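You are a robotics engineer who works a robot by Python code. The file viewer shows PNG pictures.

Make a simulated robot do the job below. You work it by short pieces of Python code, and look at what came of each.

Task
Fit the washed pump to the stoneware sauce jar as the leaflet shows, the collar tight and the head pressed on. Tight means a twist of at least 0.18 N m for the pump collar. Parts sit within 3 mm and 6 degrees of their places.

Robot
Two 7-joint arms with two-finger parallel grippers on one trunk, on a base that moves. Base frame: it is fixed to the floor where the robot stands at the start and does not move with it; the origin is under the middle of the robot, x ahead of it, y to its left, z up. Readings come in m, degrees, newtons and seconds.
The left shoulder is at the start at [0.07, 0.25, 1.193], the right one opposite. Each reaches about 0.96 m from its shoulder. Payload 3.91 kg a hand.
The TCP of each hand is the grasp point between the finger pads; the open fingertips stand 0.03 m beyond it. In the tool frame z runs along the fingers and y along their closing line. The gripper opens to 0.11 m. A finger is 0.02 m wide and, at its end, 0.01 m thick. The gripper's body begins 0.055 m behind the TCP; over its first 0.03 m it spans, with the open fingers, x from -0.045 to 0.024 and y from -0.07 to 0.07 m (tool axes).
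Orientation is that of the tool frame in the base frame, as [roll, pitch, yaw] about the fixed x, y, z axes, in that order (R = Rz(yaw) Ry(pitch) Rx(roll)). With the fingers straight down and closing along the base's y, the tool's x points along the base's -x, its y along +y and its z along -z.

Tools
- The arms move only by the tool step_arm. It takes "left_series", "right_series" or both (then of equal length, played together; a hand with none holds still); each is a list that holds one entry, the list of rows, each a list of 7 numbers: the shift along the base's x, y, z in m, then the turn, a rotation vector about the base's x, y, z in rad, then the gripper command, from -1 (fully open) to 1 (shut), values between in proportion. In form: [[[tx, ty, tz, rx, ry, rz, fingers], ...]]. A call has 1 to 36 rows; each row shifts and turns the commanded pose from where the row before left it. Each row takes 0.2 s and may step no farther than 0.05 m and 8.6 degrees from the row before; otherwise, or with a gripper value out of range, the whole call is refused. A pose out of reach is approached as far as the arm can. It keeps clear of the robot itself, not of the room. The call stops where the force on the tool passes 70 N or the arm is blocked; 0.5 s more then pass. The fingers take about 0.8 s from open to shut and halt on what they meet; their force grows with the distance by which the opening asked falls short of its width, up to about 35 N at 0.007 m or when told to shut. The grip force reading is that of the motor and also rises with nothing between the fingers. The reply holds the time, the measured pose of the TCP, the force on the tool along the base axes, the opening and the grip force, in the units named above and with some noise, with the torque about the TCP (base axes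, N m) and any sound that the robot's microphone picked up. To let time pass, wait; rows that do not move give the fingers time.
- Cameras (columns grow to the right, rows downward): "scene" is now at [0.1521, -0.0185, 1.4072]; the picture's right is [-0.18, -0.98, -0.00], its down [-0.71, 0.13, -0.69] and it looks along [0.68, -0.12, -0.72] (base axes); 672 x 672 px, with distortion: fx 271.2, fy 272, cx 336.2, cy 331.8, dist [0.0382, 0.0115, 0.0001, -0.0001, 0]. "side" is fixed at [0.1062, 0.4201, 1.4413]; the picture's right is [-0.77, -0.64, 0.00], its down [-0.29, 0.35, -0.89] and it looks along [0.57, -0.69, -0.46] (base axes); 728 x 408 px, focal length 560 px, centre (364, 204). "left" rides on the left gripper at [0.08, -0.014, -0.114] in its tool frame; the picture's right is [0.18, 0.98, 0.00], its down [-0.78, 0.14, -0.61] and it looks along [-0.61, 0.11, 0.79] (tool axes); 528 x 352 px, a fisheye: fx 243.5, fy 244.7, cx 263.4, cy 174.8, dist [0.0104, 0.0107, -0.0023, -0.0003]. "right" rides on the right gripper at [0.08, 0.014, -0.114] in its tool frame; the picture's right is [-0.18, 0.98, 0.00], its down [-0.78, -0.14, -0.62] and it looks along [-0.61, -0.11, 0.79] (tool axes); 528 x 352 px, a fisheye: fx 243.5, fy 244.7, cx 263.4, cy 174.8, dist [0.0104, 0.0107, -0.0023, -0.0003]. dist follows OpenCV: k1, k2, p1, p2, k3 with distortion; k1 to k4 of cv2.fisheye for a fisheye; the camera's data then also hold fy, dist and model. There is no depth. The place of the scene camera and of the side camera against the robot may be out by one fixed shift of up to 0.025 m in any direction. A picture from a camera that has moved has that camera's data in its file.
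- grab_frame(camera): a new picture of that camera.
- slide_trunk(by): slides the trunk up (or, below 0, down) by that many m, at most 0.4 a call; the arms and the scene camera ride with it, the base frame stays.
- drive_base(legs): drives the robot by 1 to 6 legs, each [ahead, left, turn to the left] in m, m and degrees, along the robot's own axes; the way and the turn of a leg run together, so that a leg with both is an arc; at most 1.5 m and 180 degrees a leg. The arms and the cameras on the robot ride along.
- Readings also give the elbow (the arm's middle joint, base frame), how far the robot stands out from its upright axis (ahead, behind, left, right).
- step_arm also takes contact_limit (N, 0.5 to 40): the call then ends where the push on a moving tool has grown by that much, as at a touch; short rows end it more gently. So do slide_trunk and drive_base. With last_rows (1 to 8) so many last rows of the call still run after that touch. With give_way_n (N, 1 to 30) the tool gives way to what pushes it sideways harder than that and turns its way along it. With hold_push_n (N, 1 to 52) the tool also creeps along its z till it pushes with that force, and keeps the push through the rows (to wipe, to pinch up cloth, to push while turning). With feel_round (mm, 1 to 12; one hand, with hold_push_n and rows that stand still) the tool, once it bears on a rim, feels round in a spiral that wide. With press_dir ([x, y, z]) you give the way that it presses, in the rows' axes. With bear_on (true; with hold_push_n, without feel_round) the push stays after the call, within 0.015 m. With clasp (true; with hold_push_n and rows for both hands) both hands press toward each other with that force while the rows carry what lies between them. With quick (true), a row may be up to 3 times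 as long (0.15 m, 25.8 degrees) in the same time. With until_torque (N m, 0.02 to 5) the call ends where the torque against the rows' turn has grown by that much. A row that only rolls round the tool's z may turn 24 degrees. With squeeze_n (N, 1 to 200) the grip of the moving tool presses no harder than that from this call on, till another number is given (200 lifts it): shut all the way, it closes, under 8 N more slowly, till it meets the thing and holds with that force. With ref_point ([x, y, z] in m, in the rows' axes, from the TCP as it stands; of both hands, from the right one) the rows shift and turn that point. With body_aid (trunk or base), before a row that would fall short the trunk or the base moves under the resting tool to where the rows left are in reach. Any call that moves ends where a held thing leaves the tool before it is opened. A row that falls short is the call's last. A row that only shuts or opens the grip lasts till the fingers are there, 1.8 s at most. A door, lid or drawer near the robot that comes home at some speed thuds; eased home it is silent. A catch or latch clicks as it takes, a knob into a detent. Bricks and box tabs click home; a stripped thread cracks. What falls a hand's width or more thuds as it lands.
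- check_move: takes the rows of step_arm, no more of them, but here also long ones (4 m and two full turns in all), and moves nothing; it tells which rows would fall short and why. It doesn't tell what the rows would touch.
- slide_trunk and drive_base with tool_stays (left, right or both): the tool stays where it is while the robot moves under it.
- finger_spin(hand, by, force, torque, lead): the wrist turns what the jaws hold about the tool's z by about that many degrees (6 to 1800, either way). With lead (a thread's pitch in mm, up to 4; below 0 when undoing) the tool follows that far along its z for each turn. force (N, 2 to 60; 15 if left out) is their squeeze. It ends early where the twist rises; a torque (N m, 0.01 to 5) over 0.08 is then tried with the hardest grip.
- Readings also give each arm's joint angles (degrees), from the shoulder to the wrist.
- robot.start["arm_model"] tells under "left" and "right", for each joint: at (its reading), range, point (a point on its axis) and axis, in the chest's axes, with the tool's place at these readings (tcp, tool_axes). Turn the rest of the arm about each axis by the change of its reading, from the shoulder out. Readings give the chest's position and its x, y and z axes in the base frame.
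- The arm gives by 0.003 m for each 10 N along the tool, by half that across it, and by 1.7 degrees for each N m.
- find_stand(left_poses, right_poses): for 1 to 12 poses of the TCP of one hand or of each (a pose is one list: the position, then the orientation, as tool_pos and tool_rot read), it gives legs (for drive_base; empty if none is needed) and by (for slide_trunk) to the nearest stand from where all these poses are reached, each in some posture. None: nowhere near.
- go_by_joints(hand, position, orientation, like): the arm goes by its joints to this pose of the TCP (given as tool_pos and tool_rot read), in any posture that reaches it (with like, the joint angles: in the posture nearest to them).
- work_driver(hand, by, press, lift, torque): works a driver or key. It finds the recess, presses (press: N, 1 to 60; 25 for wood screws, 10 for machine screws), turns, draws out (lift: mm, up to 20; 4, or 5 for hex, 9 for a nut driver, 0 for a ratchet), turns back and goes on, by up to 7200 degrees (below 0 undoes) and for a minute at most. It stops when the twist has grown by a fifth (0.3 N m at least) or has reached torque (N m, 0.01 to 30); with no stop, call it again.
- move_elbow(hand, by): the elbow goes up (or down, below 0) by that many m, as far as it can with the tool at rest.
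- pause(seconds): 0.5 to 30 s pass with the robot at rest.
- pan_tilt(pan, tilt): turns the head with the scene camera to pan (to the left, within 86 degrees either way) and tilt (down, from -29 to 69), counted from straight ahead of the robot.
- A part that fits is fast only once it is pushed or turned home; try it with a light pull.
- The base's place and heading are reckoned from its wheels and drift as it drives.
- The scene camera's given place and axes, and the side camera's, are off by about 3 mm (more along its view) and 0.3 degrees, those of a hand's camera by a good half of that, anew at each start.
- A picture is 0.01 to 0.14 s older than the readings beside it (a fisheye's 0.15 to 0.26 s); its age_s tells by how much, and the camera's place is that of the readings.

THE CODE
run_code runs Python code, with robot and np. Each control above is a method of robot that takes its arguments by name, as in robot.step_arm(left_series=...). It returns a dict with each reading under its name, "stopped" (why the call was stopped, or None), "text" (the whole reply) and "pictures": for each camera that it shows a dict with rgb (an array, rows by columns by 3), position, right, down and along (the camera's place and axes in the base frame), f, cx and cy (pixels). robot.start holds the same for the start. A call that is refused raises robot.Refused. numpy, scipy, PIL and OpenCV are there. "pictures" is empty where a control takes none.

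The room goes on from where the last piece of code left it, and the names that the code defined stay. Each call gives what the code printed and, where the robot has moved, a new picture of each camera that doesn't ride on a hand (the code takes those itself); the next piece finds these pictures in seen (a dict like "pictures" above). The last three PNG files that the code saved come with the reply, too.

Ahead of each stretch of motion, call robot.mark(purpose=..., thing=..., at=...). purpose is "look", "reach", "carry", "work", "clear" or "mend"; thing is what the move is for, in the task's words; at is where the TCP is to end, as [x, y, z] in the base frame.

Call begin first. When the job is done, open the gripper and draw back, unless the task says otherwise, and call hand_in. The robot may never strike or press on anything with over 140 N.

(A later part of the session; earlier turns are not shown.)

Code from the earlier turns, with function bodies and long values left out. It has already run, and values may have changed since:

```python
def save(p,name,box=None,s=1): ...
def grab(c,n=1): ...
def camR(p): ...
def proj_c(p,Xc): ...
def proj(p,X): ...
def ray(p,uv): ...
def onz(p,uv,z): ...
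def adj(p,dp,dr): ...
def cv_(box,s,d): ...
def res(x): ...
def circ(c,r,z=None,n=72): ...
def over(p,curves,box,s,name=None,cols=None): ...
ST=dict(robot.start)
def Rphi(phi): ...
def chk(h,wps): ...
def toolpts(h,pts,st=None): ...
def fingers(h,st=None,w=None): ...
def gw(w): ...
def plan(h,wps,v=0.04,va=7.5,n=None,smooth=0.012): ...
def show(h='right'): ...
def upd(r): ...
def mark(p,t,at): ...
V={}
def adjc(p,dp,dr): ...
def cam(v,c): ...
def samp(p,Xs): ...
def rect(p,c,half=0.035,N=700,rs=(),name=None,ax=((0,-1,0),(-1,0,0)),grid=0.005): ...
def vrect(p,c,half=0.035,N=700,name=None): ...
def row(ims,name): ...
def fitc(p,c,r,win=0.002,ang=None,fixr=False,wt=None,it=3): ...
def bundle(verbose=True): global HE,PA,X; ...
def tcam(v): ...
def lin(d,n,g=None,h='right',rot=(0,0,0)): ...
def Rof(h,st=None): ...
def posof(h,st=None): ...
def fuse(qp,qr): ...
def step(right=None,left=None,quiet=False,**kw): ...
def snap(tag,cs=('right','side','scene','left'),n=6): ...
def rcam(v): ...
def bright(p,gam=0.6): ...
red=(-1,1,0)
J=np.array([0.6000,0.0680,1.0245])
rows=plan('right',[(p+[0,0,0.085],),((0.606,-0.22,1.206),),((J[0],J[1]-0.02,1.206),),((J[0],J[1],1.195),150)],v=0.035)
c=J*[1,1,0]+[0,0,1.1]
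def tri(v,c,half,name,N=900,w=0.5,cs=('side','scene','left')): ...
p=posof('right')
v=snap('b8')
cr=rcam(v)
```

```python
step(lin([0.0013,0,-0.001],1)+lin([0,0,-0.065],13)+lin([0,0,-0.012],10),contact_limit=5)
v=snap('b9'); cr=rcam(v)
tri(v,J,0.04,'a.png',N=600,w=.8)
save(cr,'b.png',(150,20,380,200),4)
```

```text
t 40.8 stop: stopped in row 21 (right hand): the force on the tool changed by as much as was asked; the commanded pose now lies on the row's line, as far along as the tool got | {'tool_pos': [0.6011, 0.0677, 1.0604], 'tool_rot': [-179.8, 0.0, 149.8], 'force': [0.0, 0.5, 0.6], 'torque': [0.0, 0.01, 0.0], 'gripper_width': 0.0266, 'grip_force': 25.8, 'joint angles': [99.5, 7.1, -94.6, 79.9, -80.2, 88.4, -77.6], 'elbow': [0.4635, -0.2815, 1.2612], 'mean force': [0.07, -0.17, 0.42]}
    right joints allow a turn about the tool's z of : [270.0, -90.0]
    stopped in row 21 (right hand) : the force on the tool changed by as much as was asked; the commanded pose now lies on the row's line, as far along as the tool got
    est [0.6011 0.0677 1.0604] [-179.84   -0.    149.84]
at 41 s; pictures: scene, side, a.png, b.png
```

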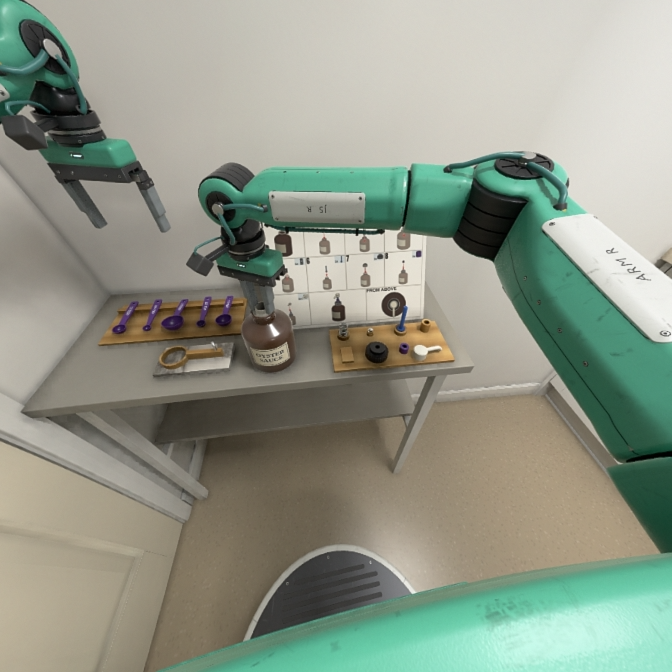

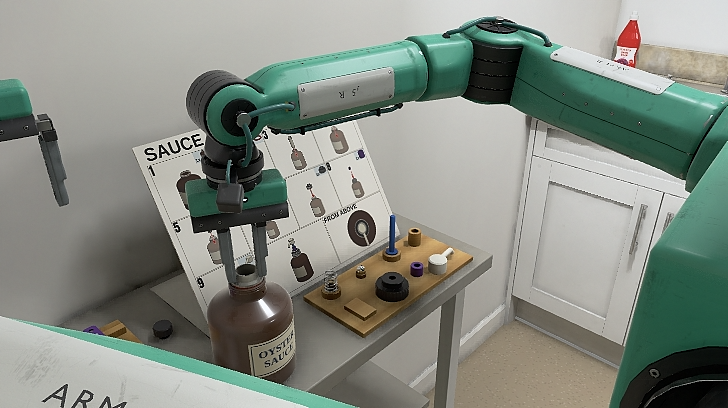

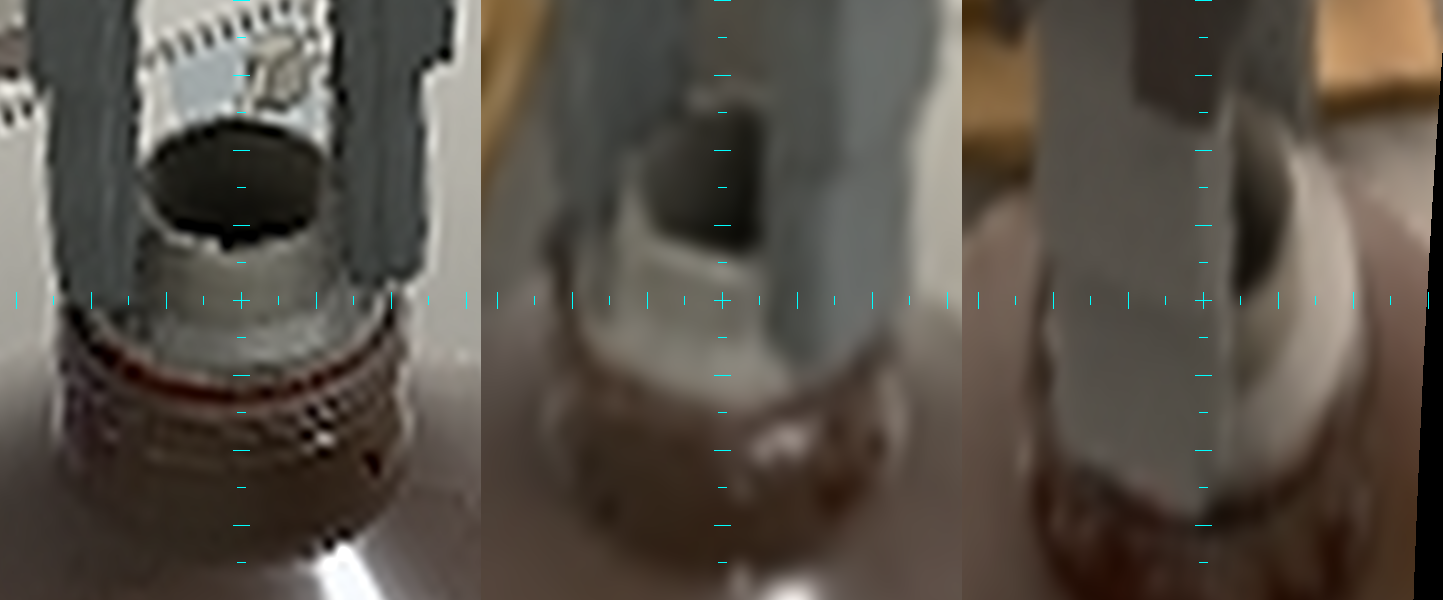

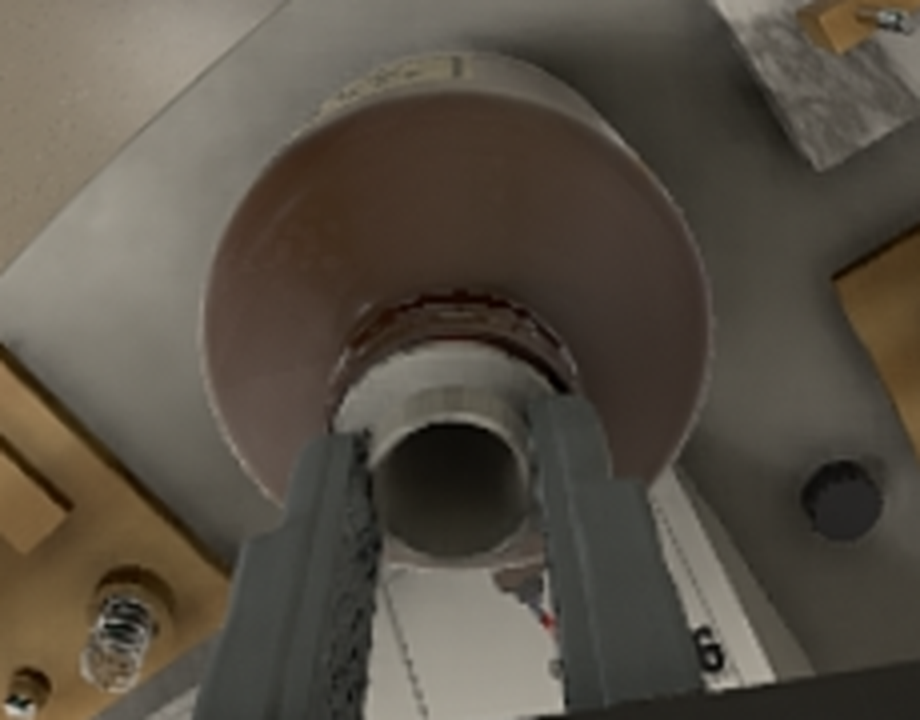

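```python
mark('clear','pump barrel',posof('right')+[0,0,.03])
step(lin([0,0,0],1,g=gw(0.038)),quiet=True)
v=snap('b10',('right','side','left'),3); cr=rcam(v)
BT=np.array([0.601,0.068,1.0395])
for k in('side','left'): print(k,fitc(cam(v,k),BT,.0124,wt=(1,1,1),win=.003))
print('hand',fitc(cr,BT,.0124,wt=(1,1,1),win=.003))
b=np.array([0.6195,-0.1794,0.9045]); p=posof('right')
mark('reach','valve ball',(b[0],b[1],0.931))
step(plan('right',[(p+[0,0,0.032],),((0.606,-0.02,1.09),),((b[0],b[1]+0.005,1.02),150,gw(0.03)),((b[0],b[1],0.95),150)]))
v=snap('k1',('right','side','scene')); cr=rcam(v)
row([rect(cr,b,half=.025,rs=(.007,)),vrect(cam(v,'side'),b,half=.025)],'a.png')
save(cr,'b.png',s=3)
```

```text
side (array([0.6015, 0.068 , 1.0395]), 0.01291, 0.301, 87)
left (array([0.6001, 0.0695, 1.0395]), 0.01189, 0.239, 81)
hand (array([0.6003, 0.0675, 1.0395]), 0.01262, 0.172, 80)
t 44.7 stop: None | {'tool_pos': [0.6214, -0.1775, 0.9496], 'tool_rot': [179.9, 0.1, 150.2], 'force': [-0.9, -0.6, -0.2], 'torque': [0.01, 0.01, 0.01], 'gripper_width': 0.0307, 'grip_force': 0.0, 'joint angles': [91.9, 37.2, -100.6, 94.8, -89.6, 80.2, -92.7], 'elbow': [0.4004, -0.4776, 1.2042], 'mean force': [0.16, -0.49, -0.23]}
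    right joints allow a turn about the tool's z of : [260.0, -70.0]
    est [ 0.6205 -0.1784  0.9498] [179.97   0.03 150.05]
at 45 s; pictures: scene, side, a.png, b.png
```

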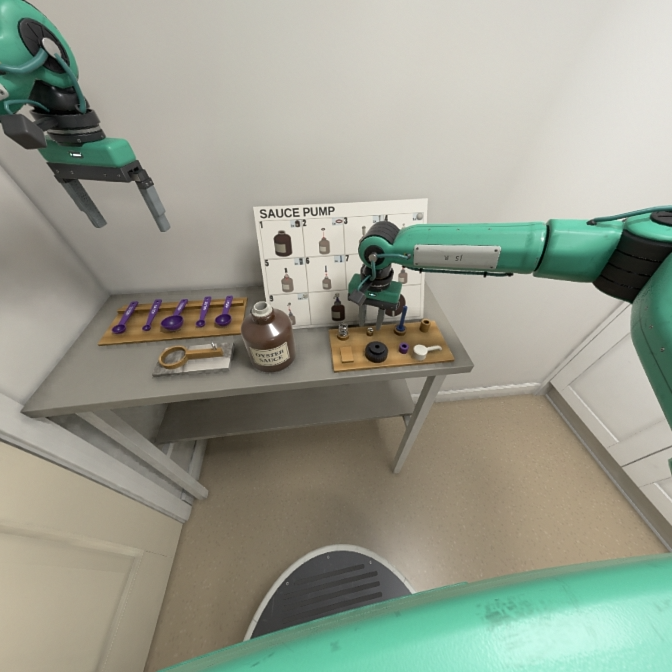

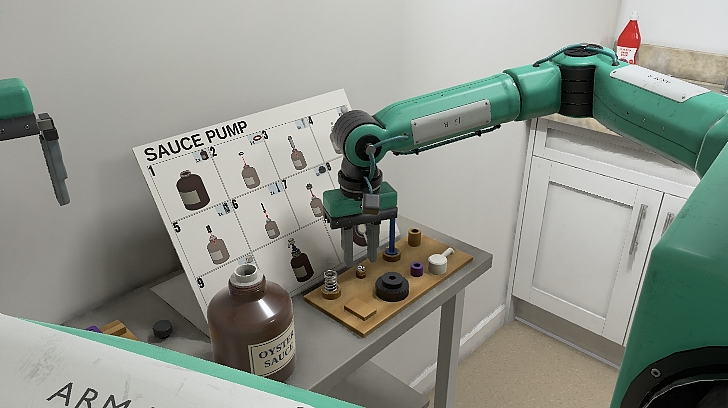

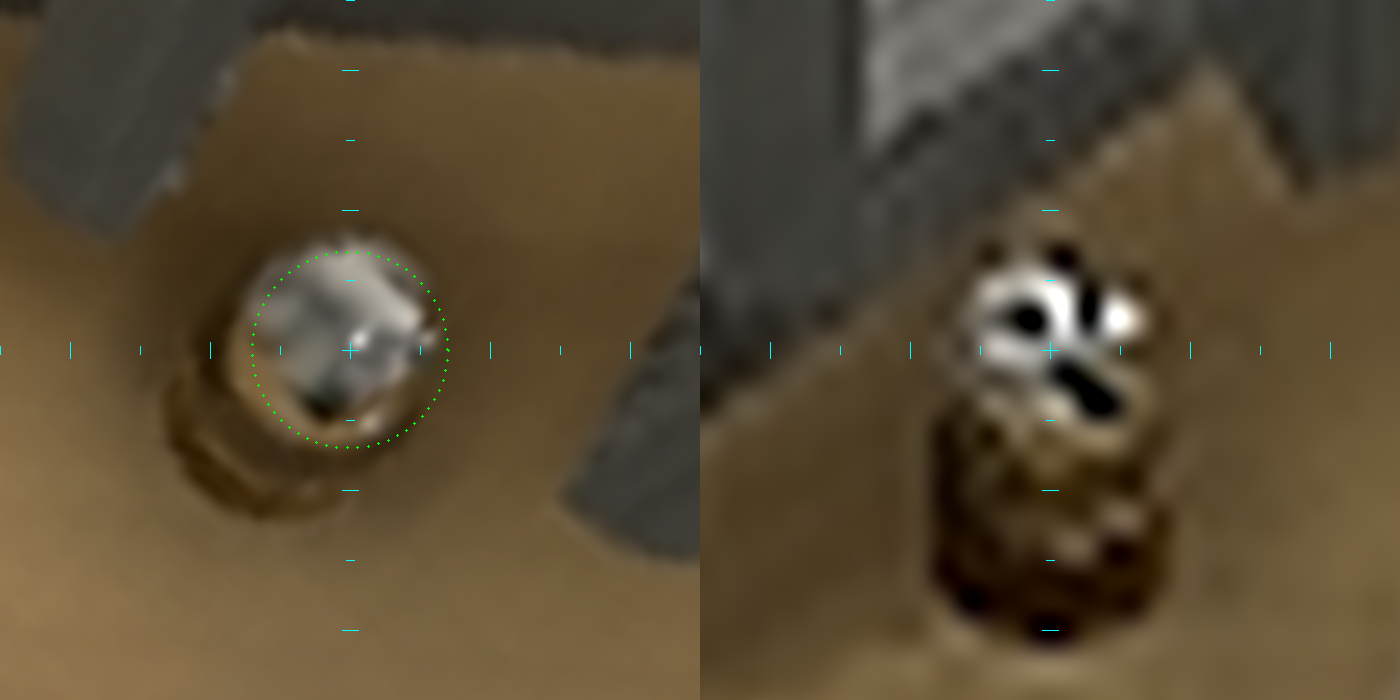

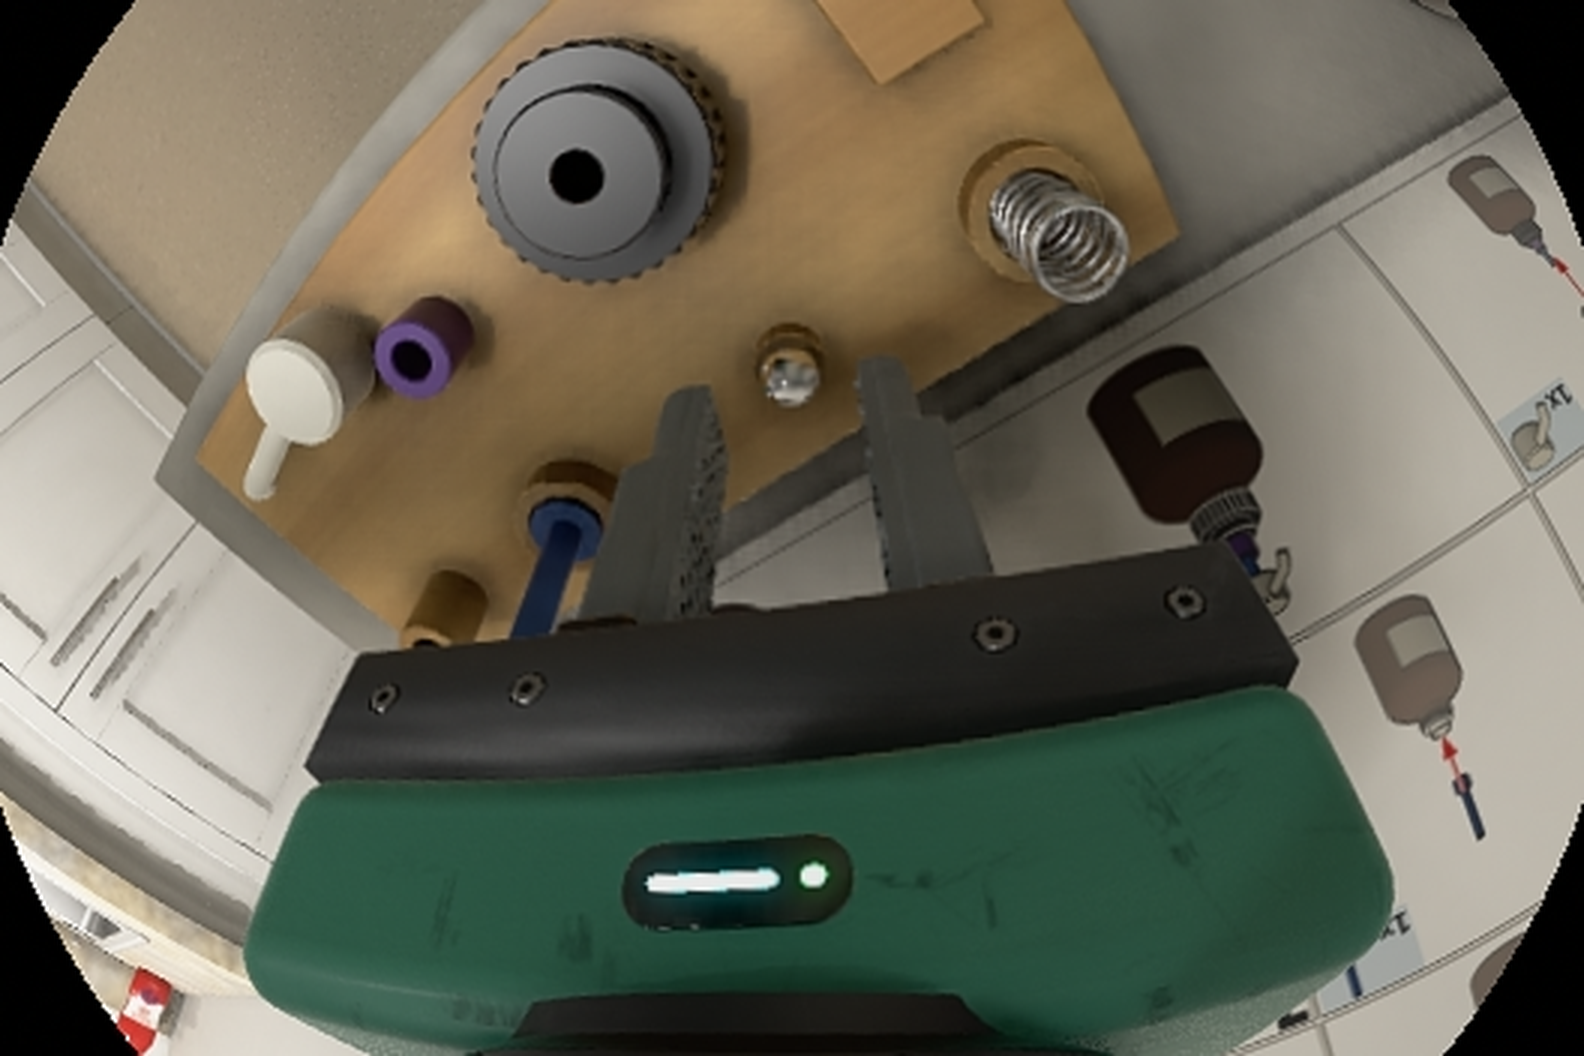

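```python
step(plan('right',[((0.6200,-0.1782,0.9303),150)],v=0.012)+lin([0,0,0],1,g=1),squeeze_n=12)
v=snap('k2',('right','side')); cr=rcam(v)
row([rect(cr,b,half=.025,rs=(.007,)),vrect(cam(v,'side'),b,half=.025)],'a.png')
# spring from the earlier pictures
c1=rcam(V['k1'])
def triang(L):
    A=np.zeros((3,3));bb=np.zeros(3)
    for p,uv in L:
        d=ray(p,np.array(uv,float)); M=np.eye(3)-np.outer(d,d); A+=M; bb+=M@p['position']
    return np.linalg.solve(A,bb)
print(triang([(c1,(1079/3,253/3)),(cam(V['g2'],'side'),(310+143/7,150+862/7))]), onz(c1,(1030/3,212/3),0.899))
sp=np.array([0.623,-0.108,0.92])
row([vrect(cam(V['g2'],'side'),sp,half=.04,N=600),vrect(c1,sp,half=.04,N=600)],'b.png')
```

```text
t 47.7 stop: None | {'tool_pos': [0.6192, -0.179, 0.9301], 'tool_rot': [180.0, 0.1, 150.1], 'force': [0.2, 0.1, -0.4], 'torque': [0.0, 0.03, 0.02], 'gripper_width': 0.0131, 'grip_force': 10.5, 'joint angles': [90.3, 37.0, -101.1, 94.3, -90.9, 78.9, -92.7], 'elbow': [0.4017, -0.4771, 1.1921], 'mean force': [0.16, -0.49, -0.23]}
    right joints allow a turn about the tool's z of : [260.0, -70.0]
    est [ 0.6197 -0.1785  0.9302] [180.     0.02 150.02]
[ 0.6239 -0.1088  0.9309] [ 0.6239 -0.109   0.899 ]
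at 48 s; pictures: scene, side, a.png, b.png
```

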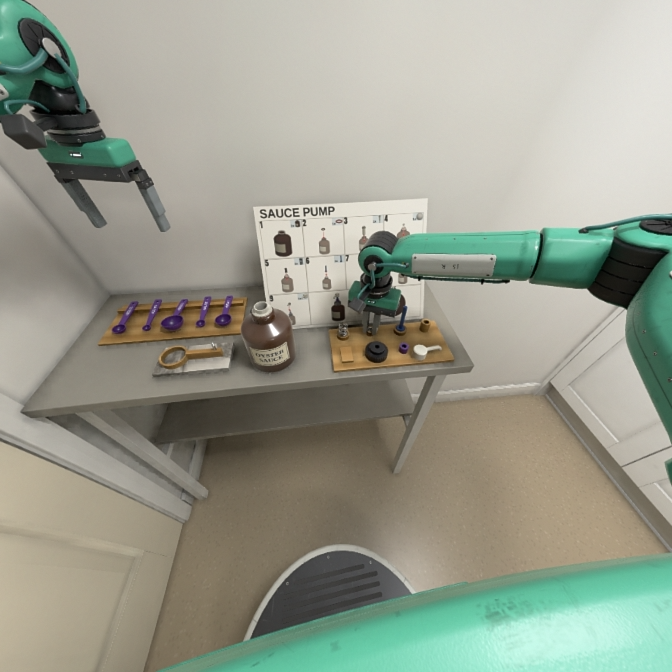

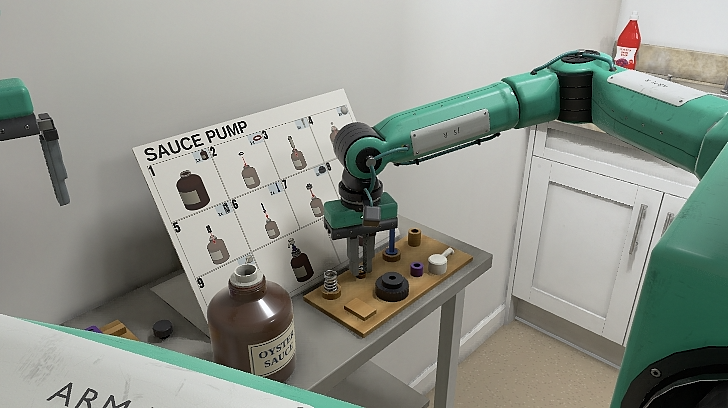

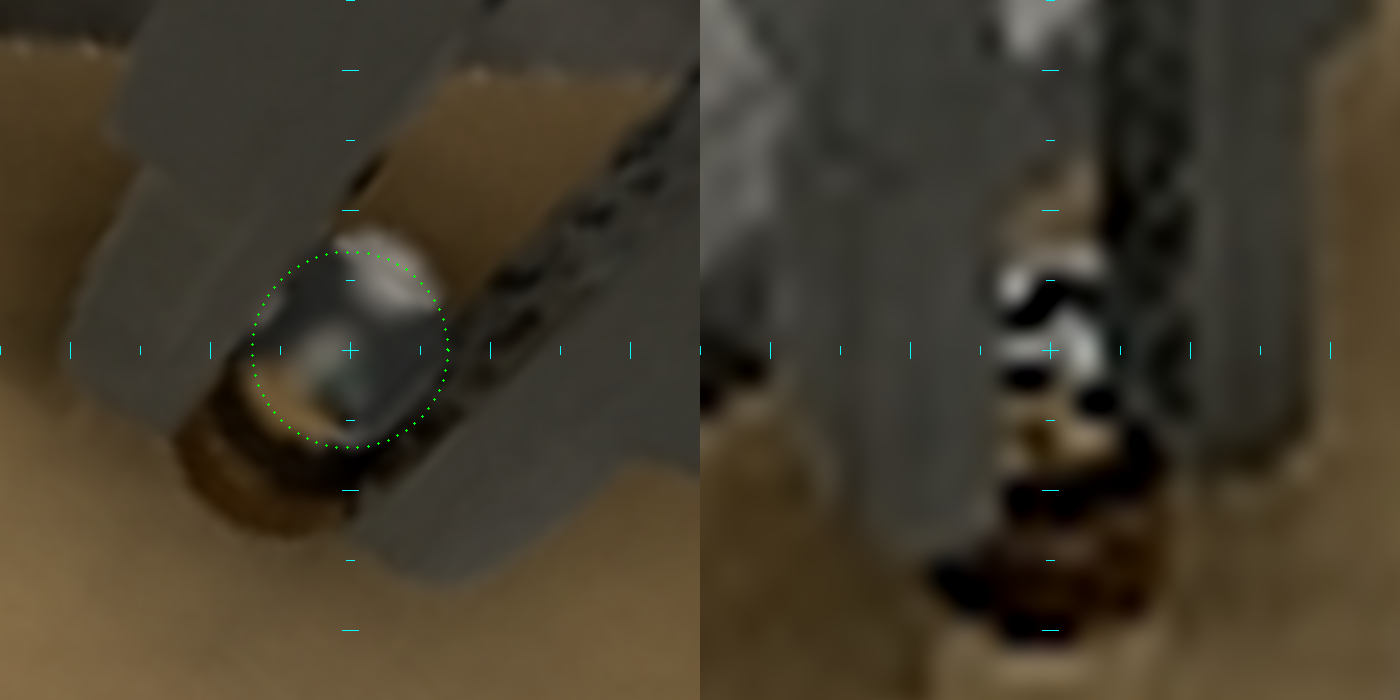

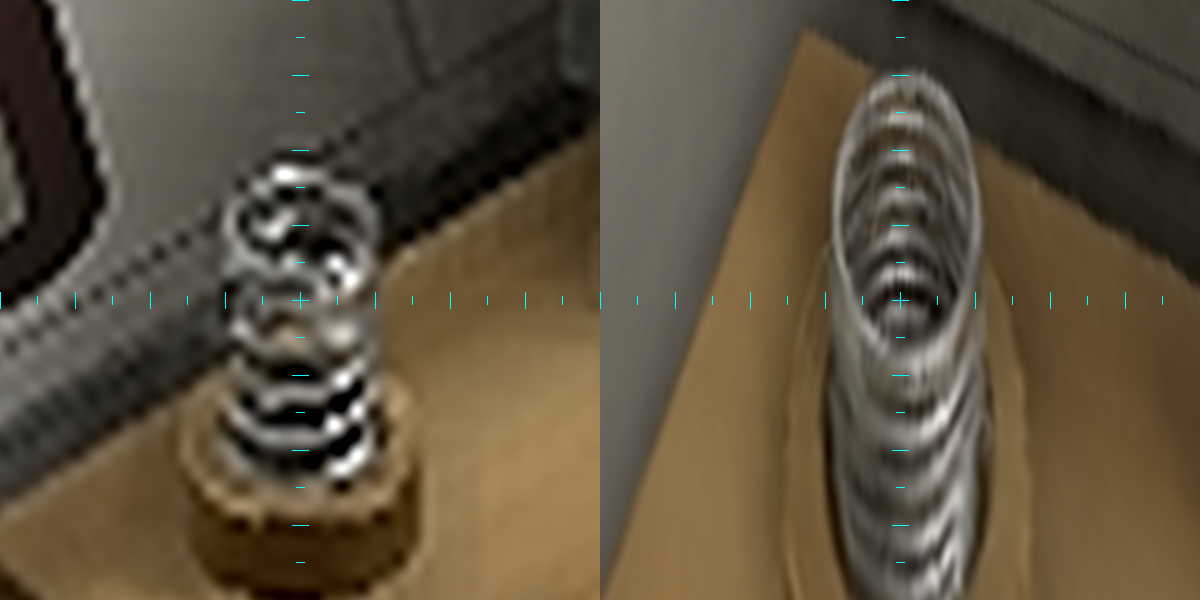

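```python
BT=np.array([0.6005,0.0677,1.0395]); p=posof('right')
mark('carry','valve ball',(BT[0],BT[1],1.072))
step(plan('right',[(p+[0,0,0.055],),((0.61,-0.06,1.085),),((BT[0],BT[1]-0.005,1.1),),((BT[0],BT[1],1.0722),150)],v=0.033))
v=snap('k3'); cr=rcam(v)
tri(v,BT,0.03,'a.png',N=500,w=.9)
rect(cr,BT,rs=(.0125,.007),name='b.png')
```

```text
t 50.8 stop: None | {'tool_pos': [0.6001, 0.0674, 1.0721], 'tool_rot': [-179.9, 0.1, 150.2], 'force': [-0.6, -0.1, 0.4], 'torque': [-0.02, 0.01, 0.0], 'gripper_width': 0.0131, 'grip_force': 10.0, 'joint angles': [100.2, 7.1, -93.9, 80.0, -79.9, 89.1, -77.7], 'elbow': [0.4607, -0.2815, 1.2685], 'mean force': [0.16, -0.49, -0.23]}
    right joints allow a turn about the tool's z of : [280.0, -90.0]
    est [0.6003 0.0676 1.0722] [-179.98    0.02  150.04]
at 51 s; pictures: scene, side, a.png, b.png
```

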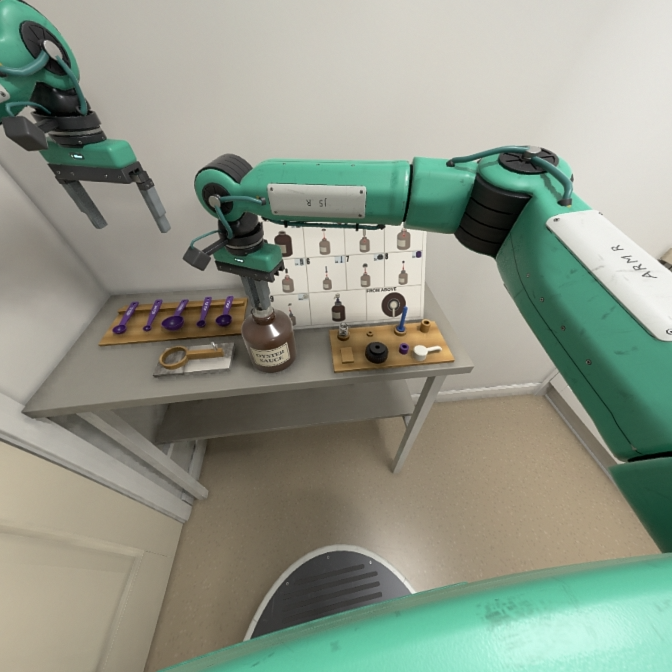

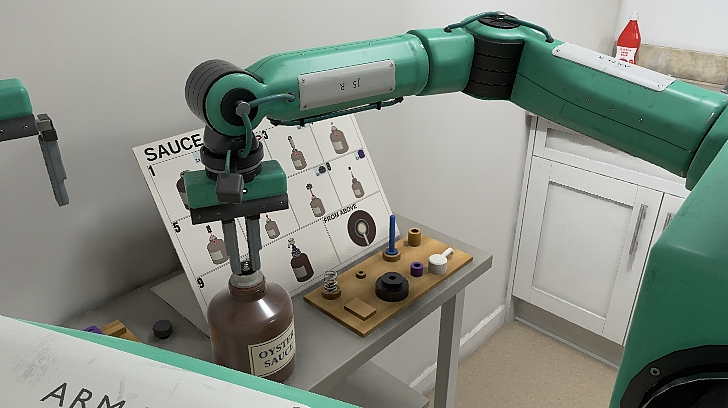

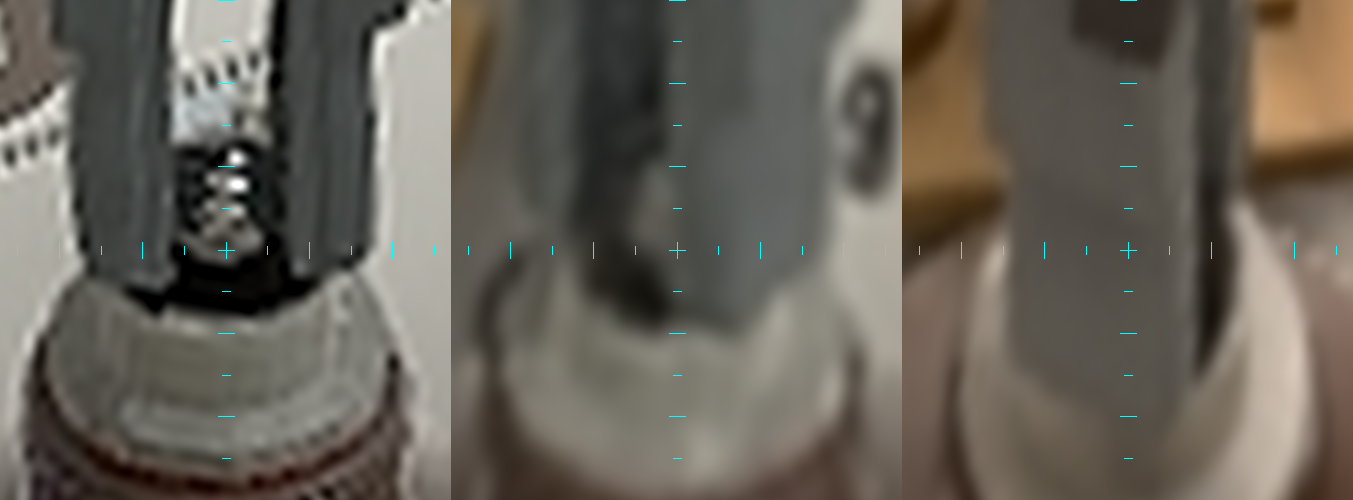

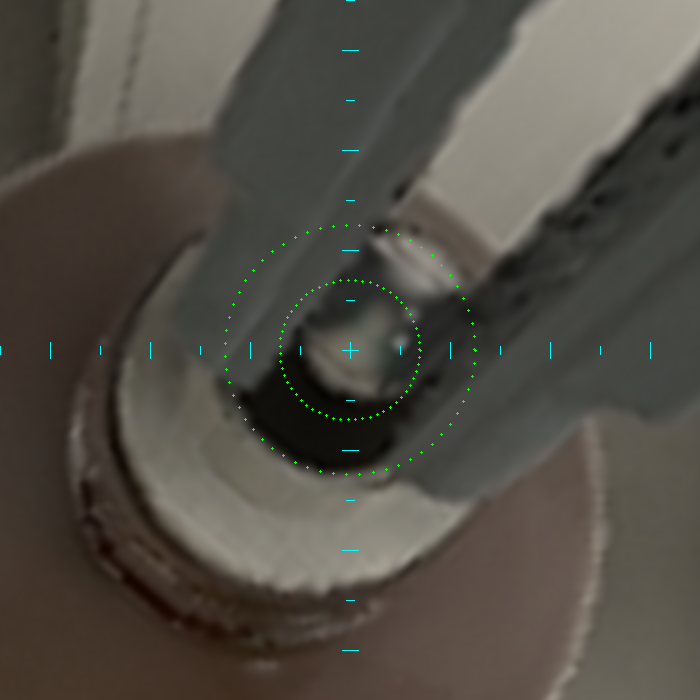

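```python
mark('clear','valve ball',posof('right'))
step(lin([0,0,0],1,g=gw(0.022))+lin([0,0,0],1,g=gw(0.022)))
v=snap('k4',('right','side'),3); cr=rcam(v)
row([rect(cr,BT,rs=(.0125,)),vrect(cam(v,'side'),BT)],'b.png')
print(ST['text'][-400:])
```

```text
t 52.4 stop: None | {'tool_pos': [0.5997, 0.0664, 1.0721], 'tool_rot': [-179.9, 0.1, 150.2], 'force': [0.6, -0.5, 0.1], 'torque': [-0.01, 0.01, -0.03], 'gripper_width': 0.0219, 'grip_force': 0.1, 'joint angles': [100.2, 7.2, -94.0, 80.1, -79.8, 89.2, -77.7], 'elbow': [0.4607, -0.2815, 1.2685], 'mean force': [-0.07, 0.1, -0.21]}
    left_mean force : [0.14, -0.24, -0.06]
    right_mean force : [-0.07, 0.1, -0.21]
    right joints allow a turn about the tool's z of : [280.0, -90.0]
    est [0.6001 0.0672 1.0721] [-179.96    0.04  150.08]
9.8, 89.2, -77.7]
right_elbow: [0.4607, -0.2815, 1.2685]
right joints allow a turn about the tool's z of: [280.0, -90.0]
trunk travel left (down, up): [-0.632, 0.308]
robot x, y, heading: [-0.0016, -0.0027, 0.2]
stands out: [0.774, 0.29, 0.529, 0.347]
chest position: [0.0059, 0.0007, 1.1973]
chest axes: [[1.0, 0.0, -0.0048], [0.0, 1.0, -0.0011], [0.0048, 0.0011, 1.0]]
head pan, tilt: [-10.2, 45.8]
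at 52 s; pictures: scene, side, b.png
```

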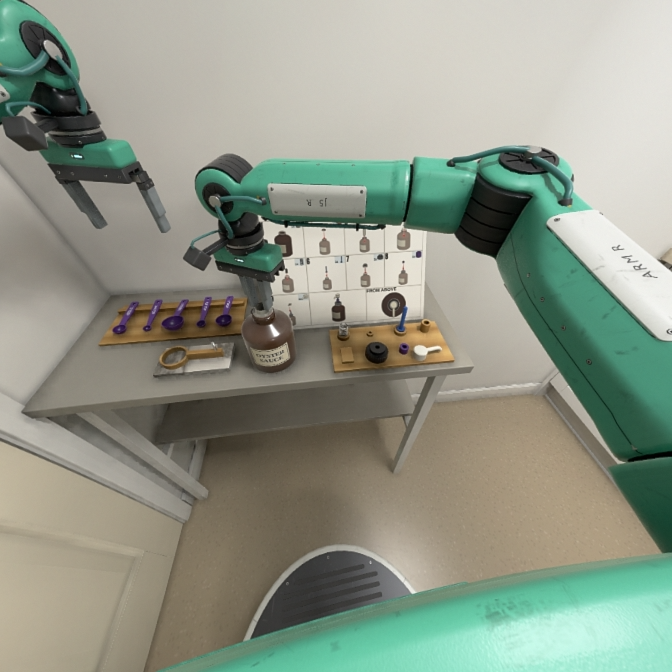

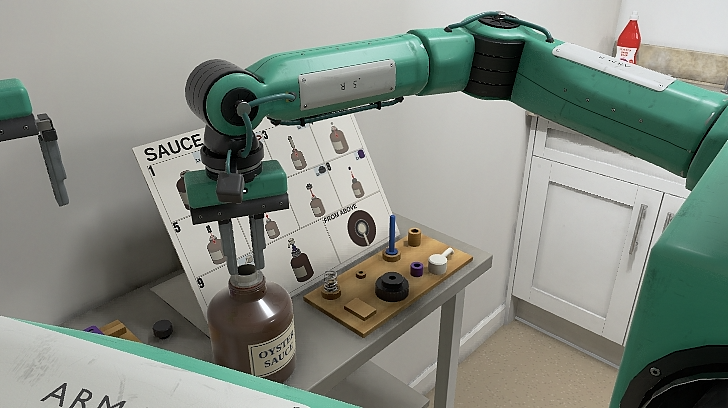

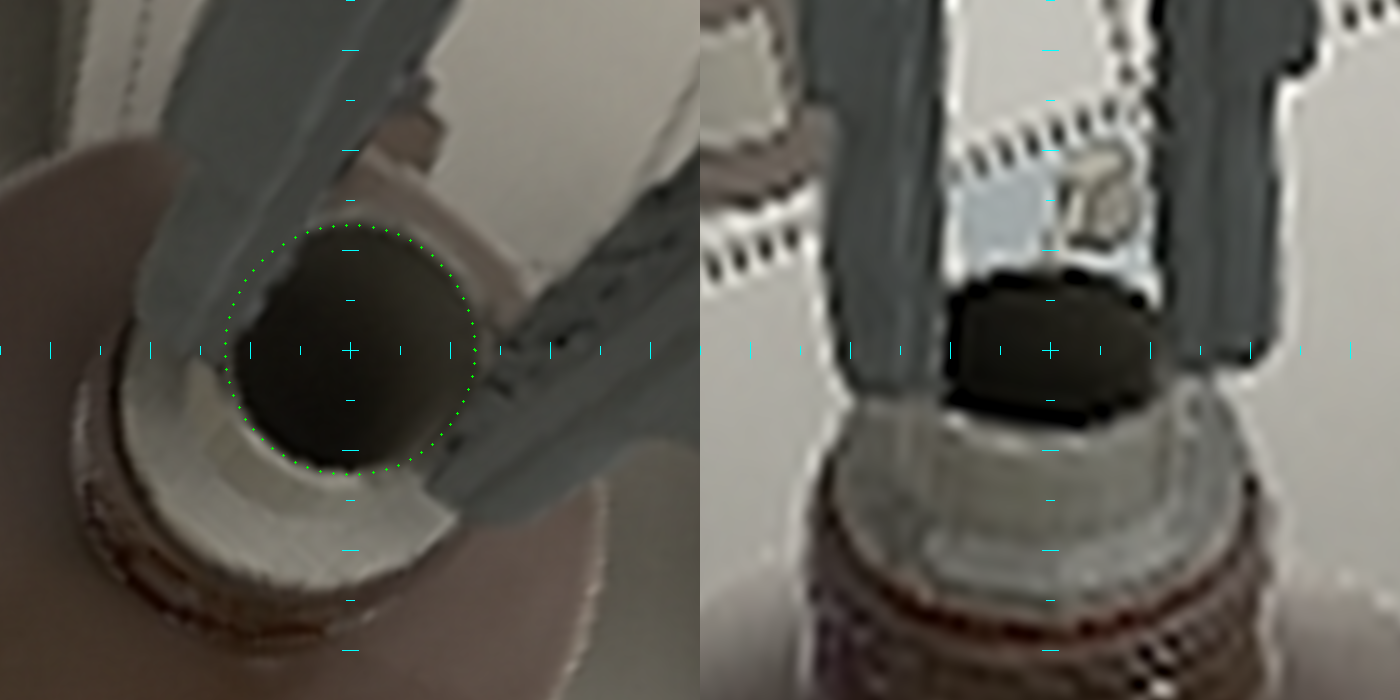

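```python
sp=np.array([0.6238,-0.1089,0.931]); p=posof('right')
mark('reach','spring',(sp[0],sp[1],0.949))
step(plan('right',[(p+[0,-0.006,0.018],),((0.61,-0.04,1.08),),((sp[0],sp[1],1.02),150,gw(0.036)),((sp[0],sp[1],0.972),150)]))
v=snap('s1',('right','side','scene')); cr=rcam(v)
row([rect(cr,sp,half=.025,rs=(.01,)),rect(cr,sp*[1,1,0]+[0,0,.899],half=.025,rs=(.016,))],'a.png')
save(cr,'b.png',s=3)
```

```text
t 55.2 stop: None | {'tool_pos': [0.6233, -0.108, 0.9713], 'tool_rot': [179.9, 0.0, 150.3], 'force': [0.2, 1.2, 0.6], 'torque': [-0.01, -0.01, -0.02], 'gripper_width': 0.0358, 'grip_force': 0.2, 'joint angles': [93.1, 28.7, -99.0, 91.3, -87.8, 82.1, -88.0], 'elbow': [0.4319, -0.4245, 1.2118], 'mean force': [-0.07, 0.1, -0.21]}
    right joints allow a turn about the tool's z of : [260.0, -80.0]
    est [ 0.6236 -0.1085  0.9717] [179.98  -0.   150.06]
at 55 s; pictures: scene, side, a.png, b.png
```

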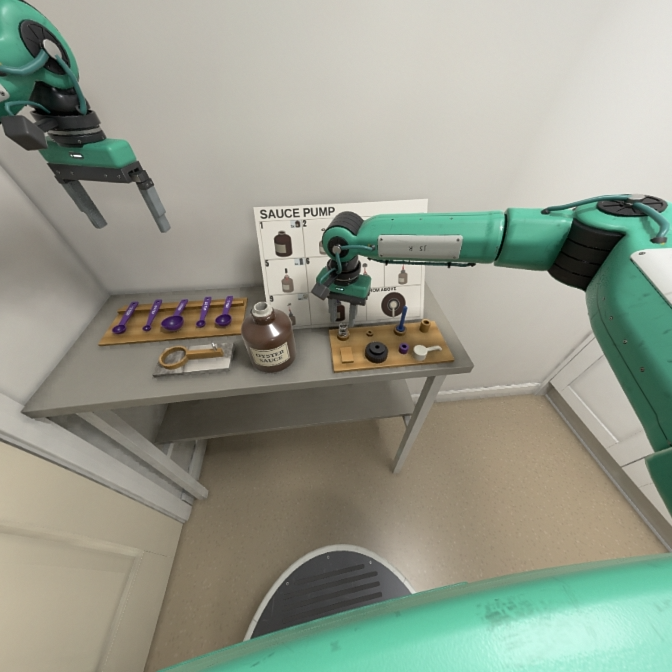

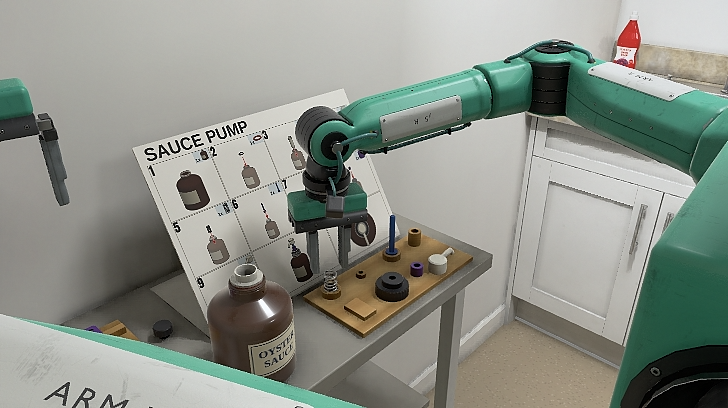

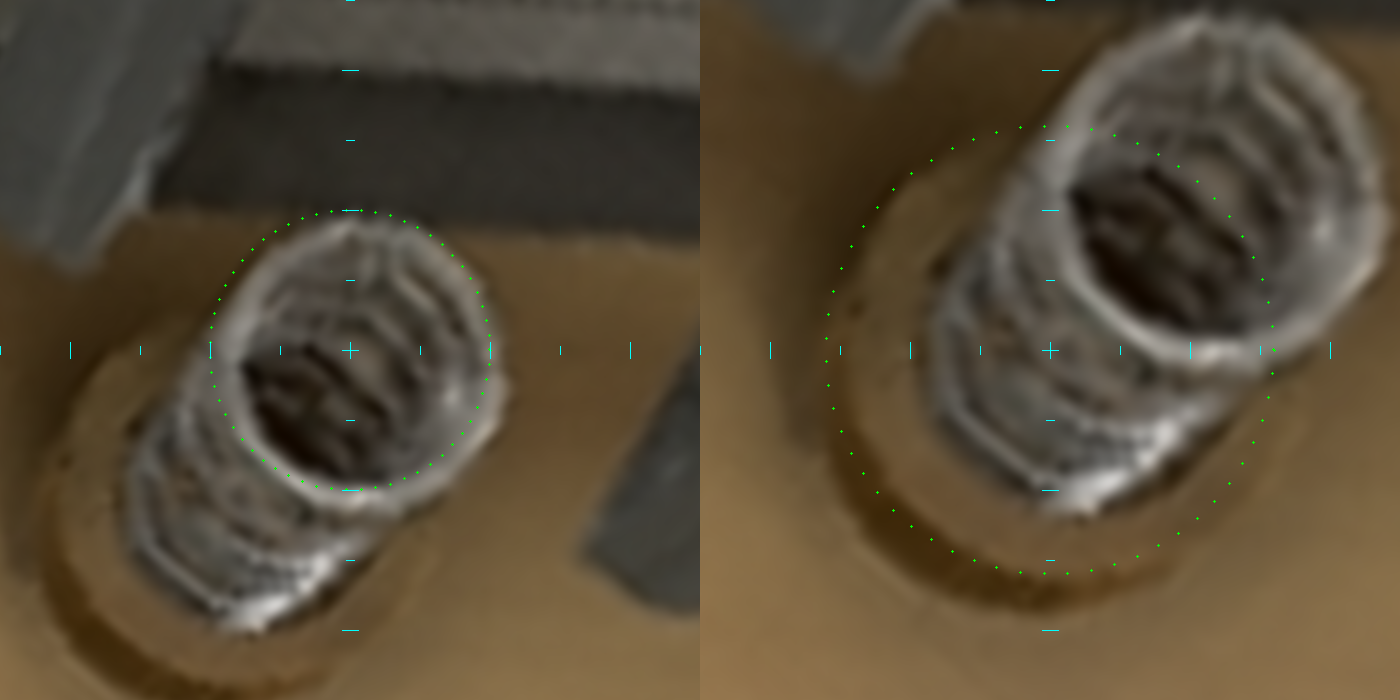

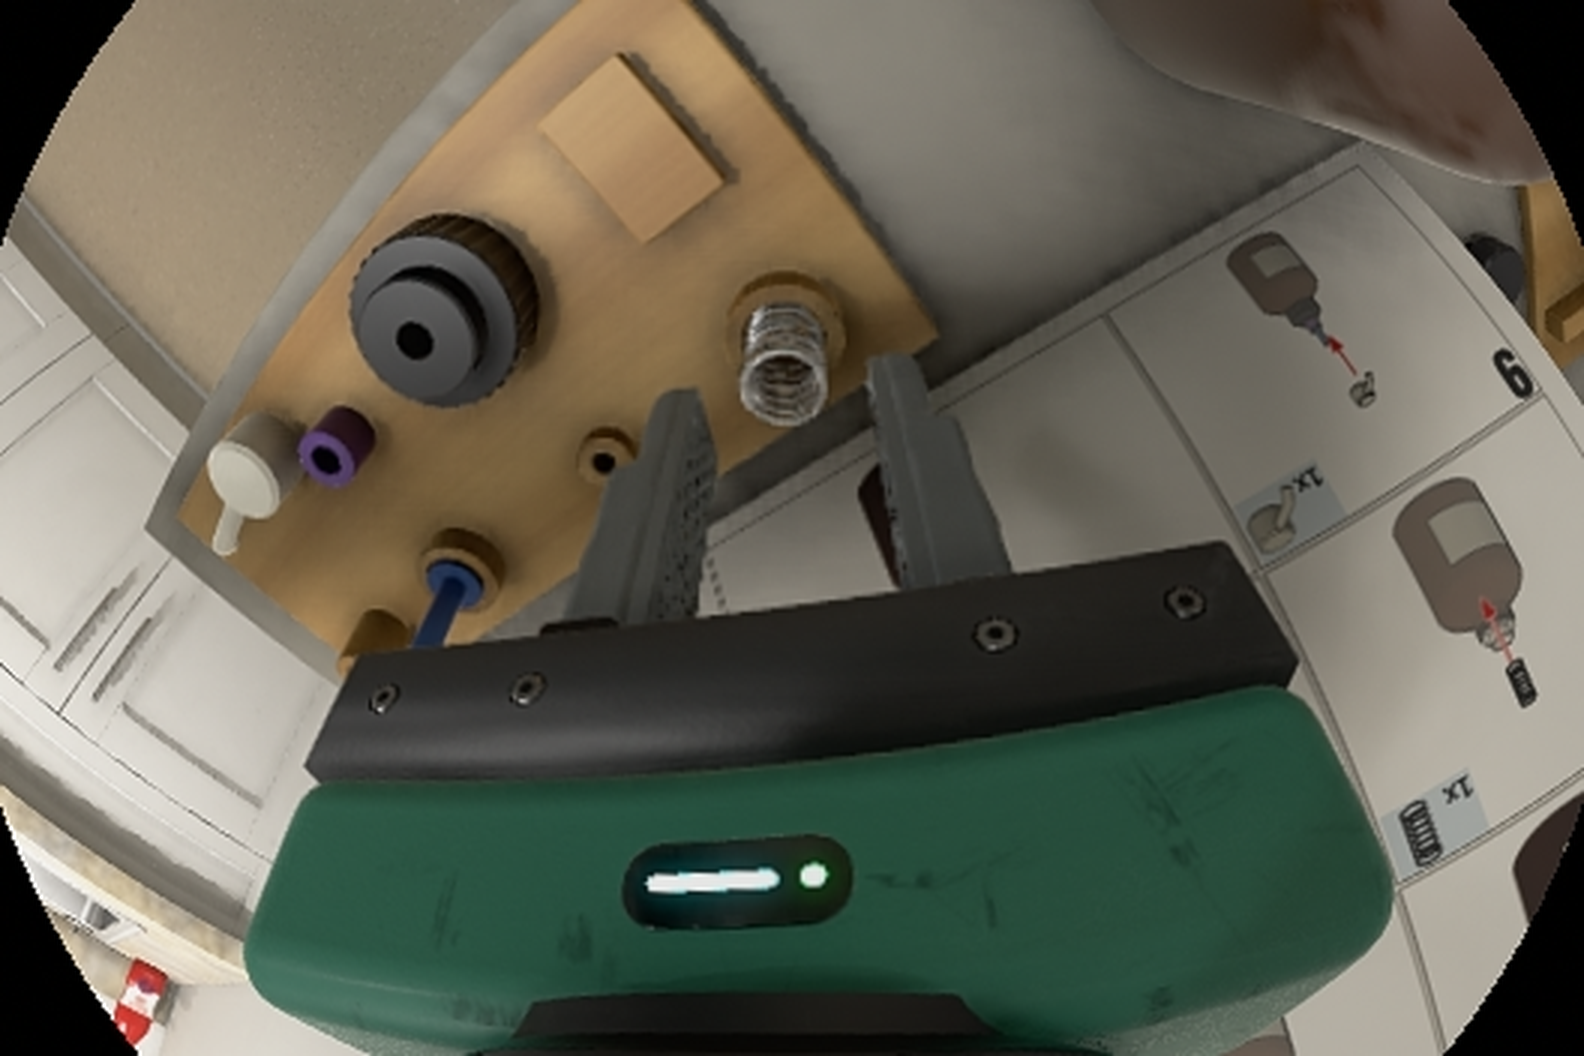

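```python
step(plan('right',[((0.6229,-0.1098,0.9485),150)],v=0.012)+lin([0,0,0],1,g=1),squeeze_n=12)
mark('carry','spring',(BT[0],BT[1],1.072))
step(lin([0,0,0.015],3),contact_limit=4)
v=snap('s2',('right','side','scene')); cr=rcam(v)
tri(v,sp,0.04,'a.png',N=600,w=.8,cs=('side','scene','right'))
```

```text
t 57.9 stop: None | {'tool_pos': [0.6238, -0.1106, 0.9483], 'tool_rot': [-179.9, 0.1, 149.7], 'force': [-0.8, -0.4, -0.1], 'torque': [-0.01, -0.01, 0.01], 'gripper_width': 0.0202, 'grip_force': 9.7, 'joint angles': [91.2, 28.7, -99.9, 91.3, -89.5, 80.6, -87.3], 'elbow': [0.4298, -0.4251, 1.203], 'mean force': [-0.07, 0.1, -0.21]}
    right joints allow a turn about the tool's z of : [260.0, -80.0]
    est [ 0.6232 -0.11    0.9484] [-179.98    0.02  149.94]
t 59.0 stop: None | {'tool_pos': [0.6223, -0.1114, 0.9634], 'tool_rot': [-180.0, 0.2, 149.7], 'force': [-0.2, -0.8, -0.3], 'torque': [-0.01, 0.01, -0.01], 'gripper_width': 0.0201, 'grip_force': 9.7, 'joint angles': [92.3, 28.9, -99.2, 91.6, -88.6, 81.8, -87.4], 'elbow': [0.4307, -0.4267, 1.2084], 'mean force': [-0.07, 0.1, -0.21]}
    right joints allow a turn about the tool's z of : [260.0, -80.0]
    est [ 0.623  -0.1104  0.9634] [-179.98    0.05  149.9 ]
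at 59 s; pictures: scene, side, a.png
```

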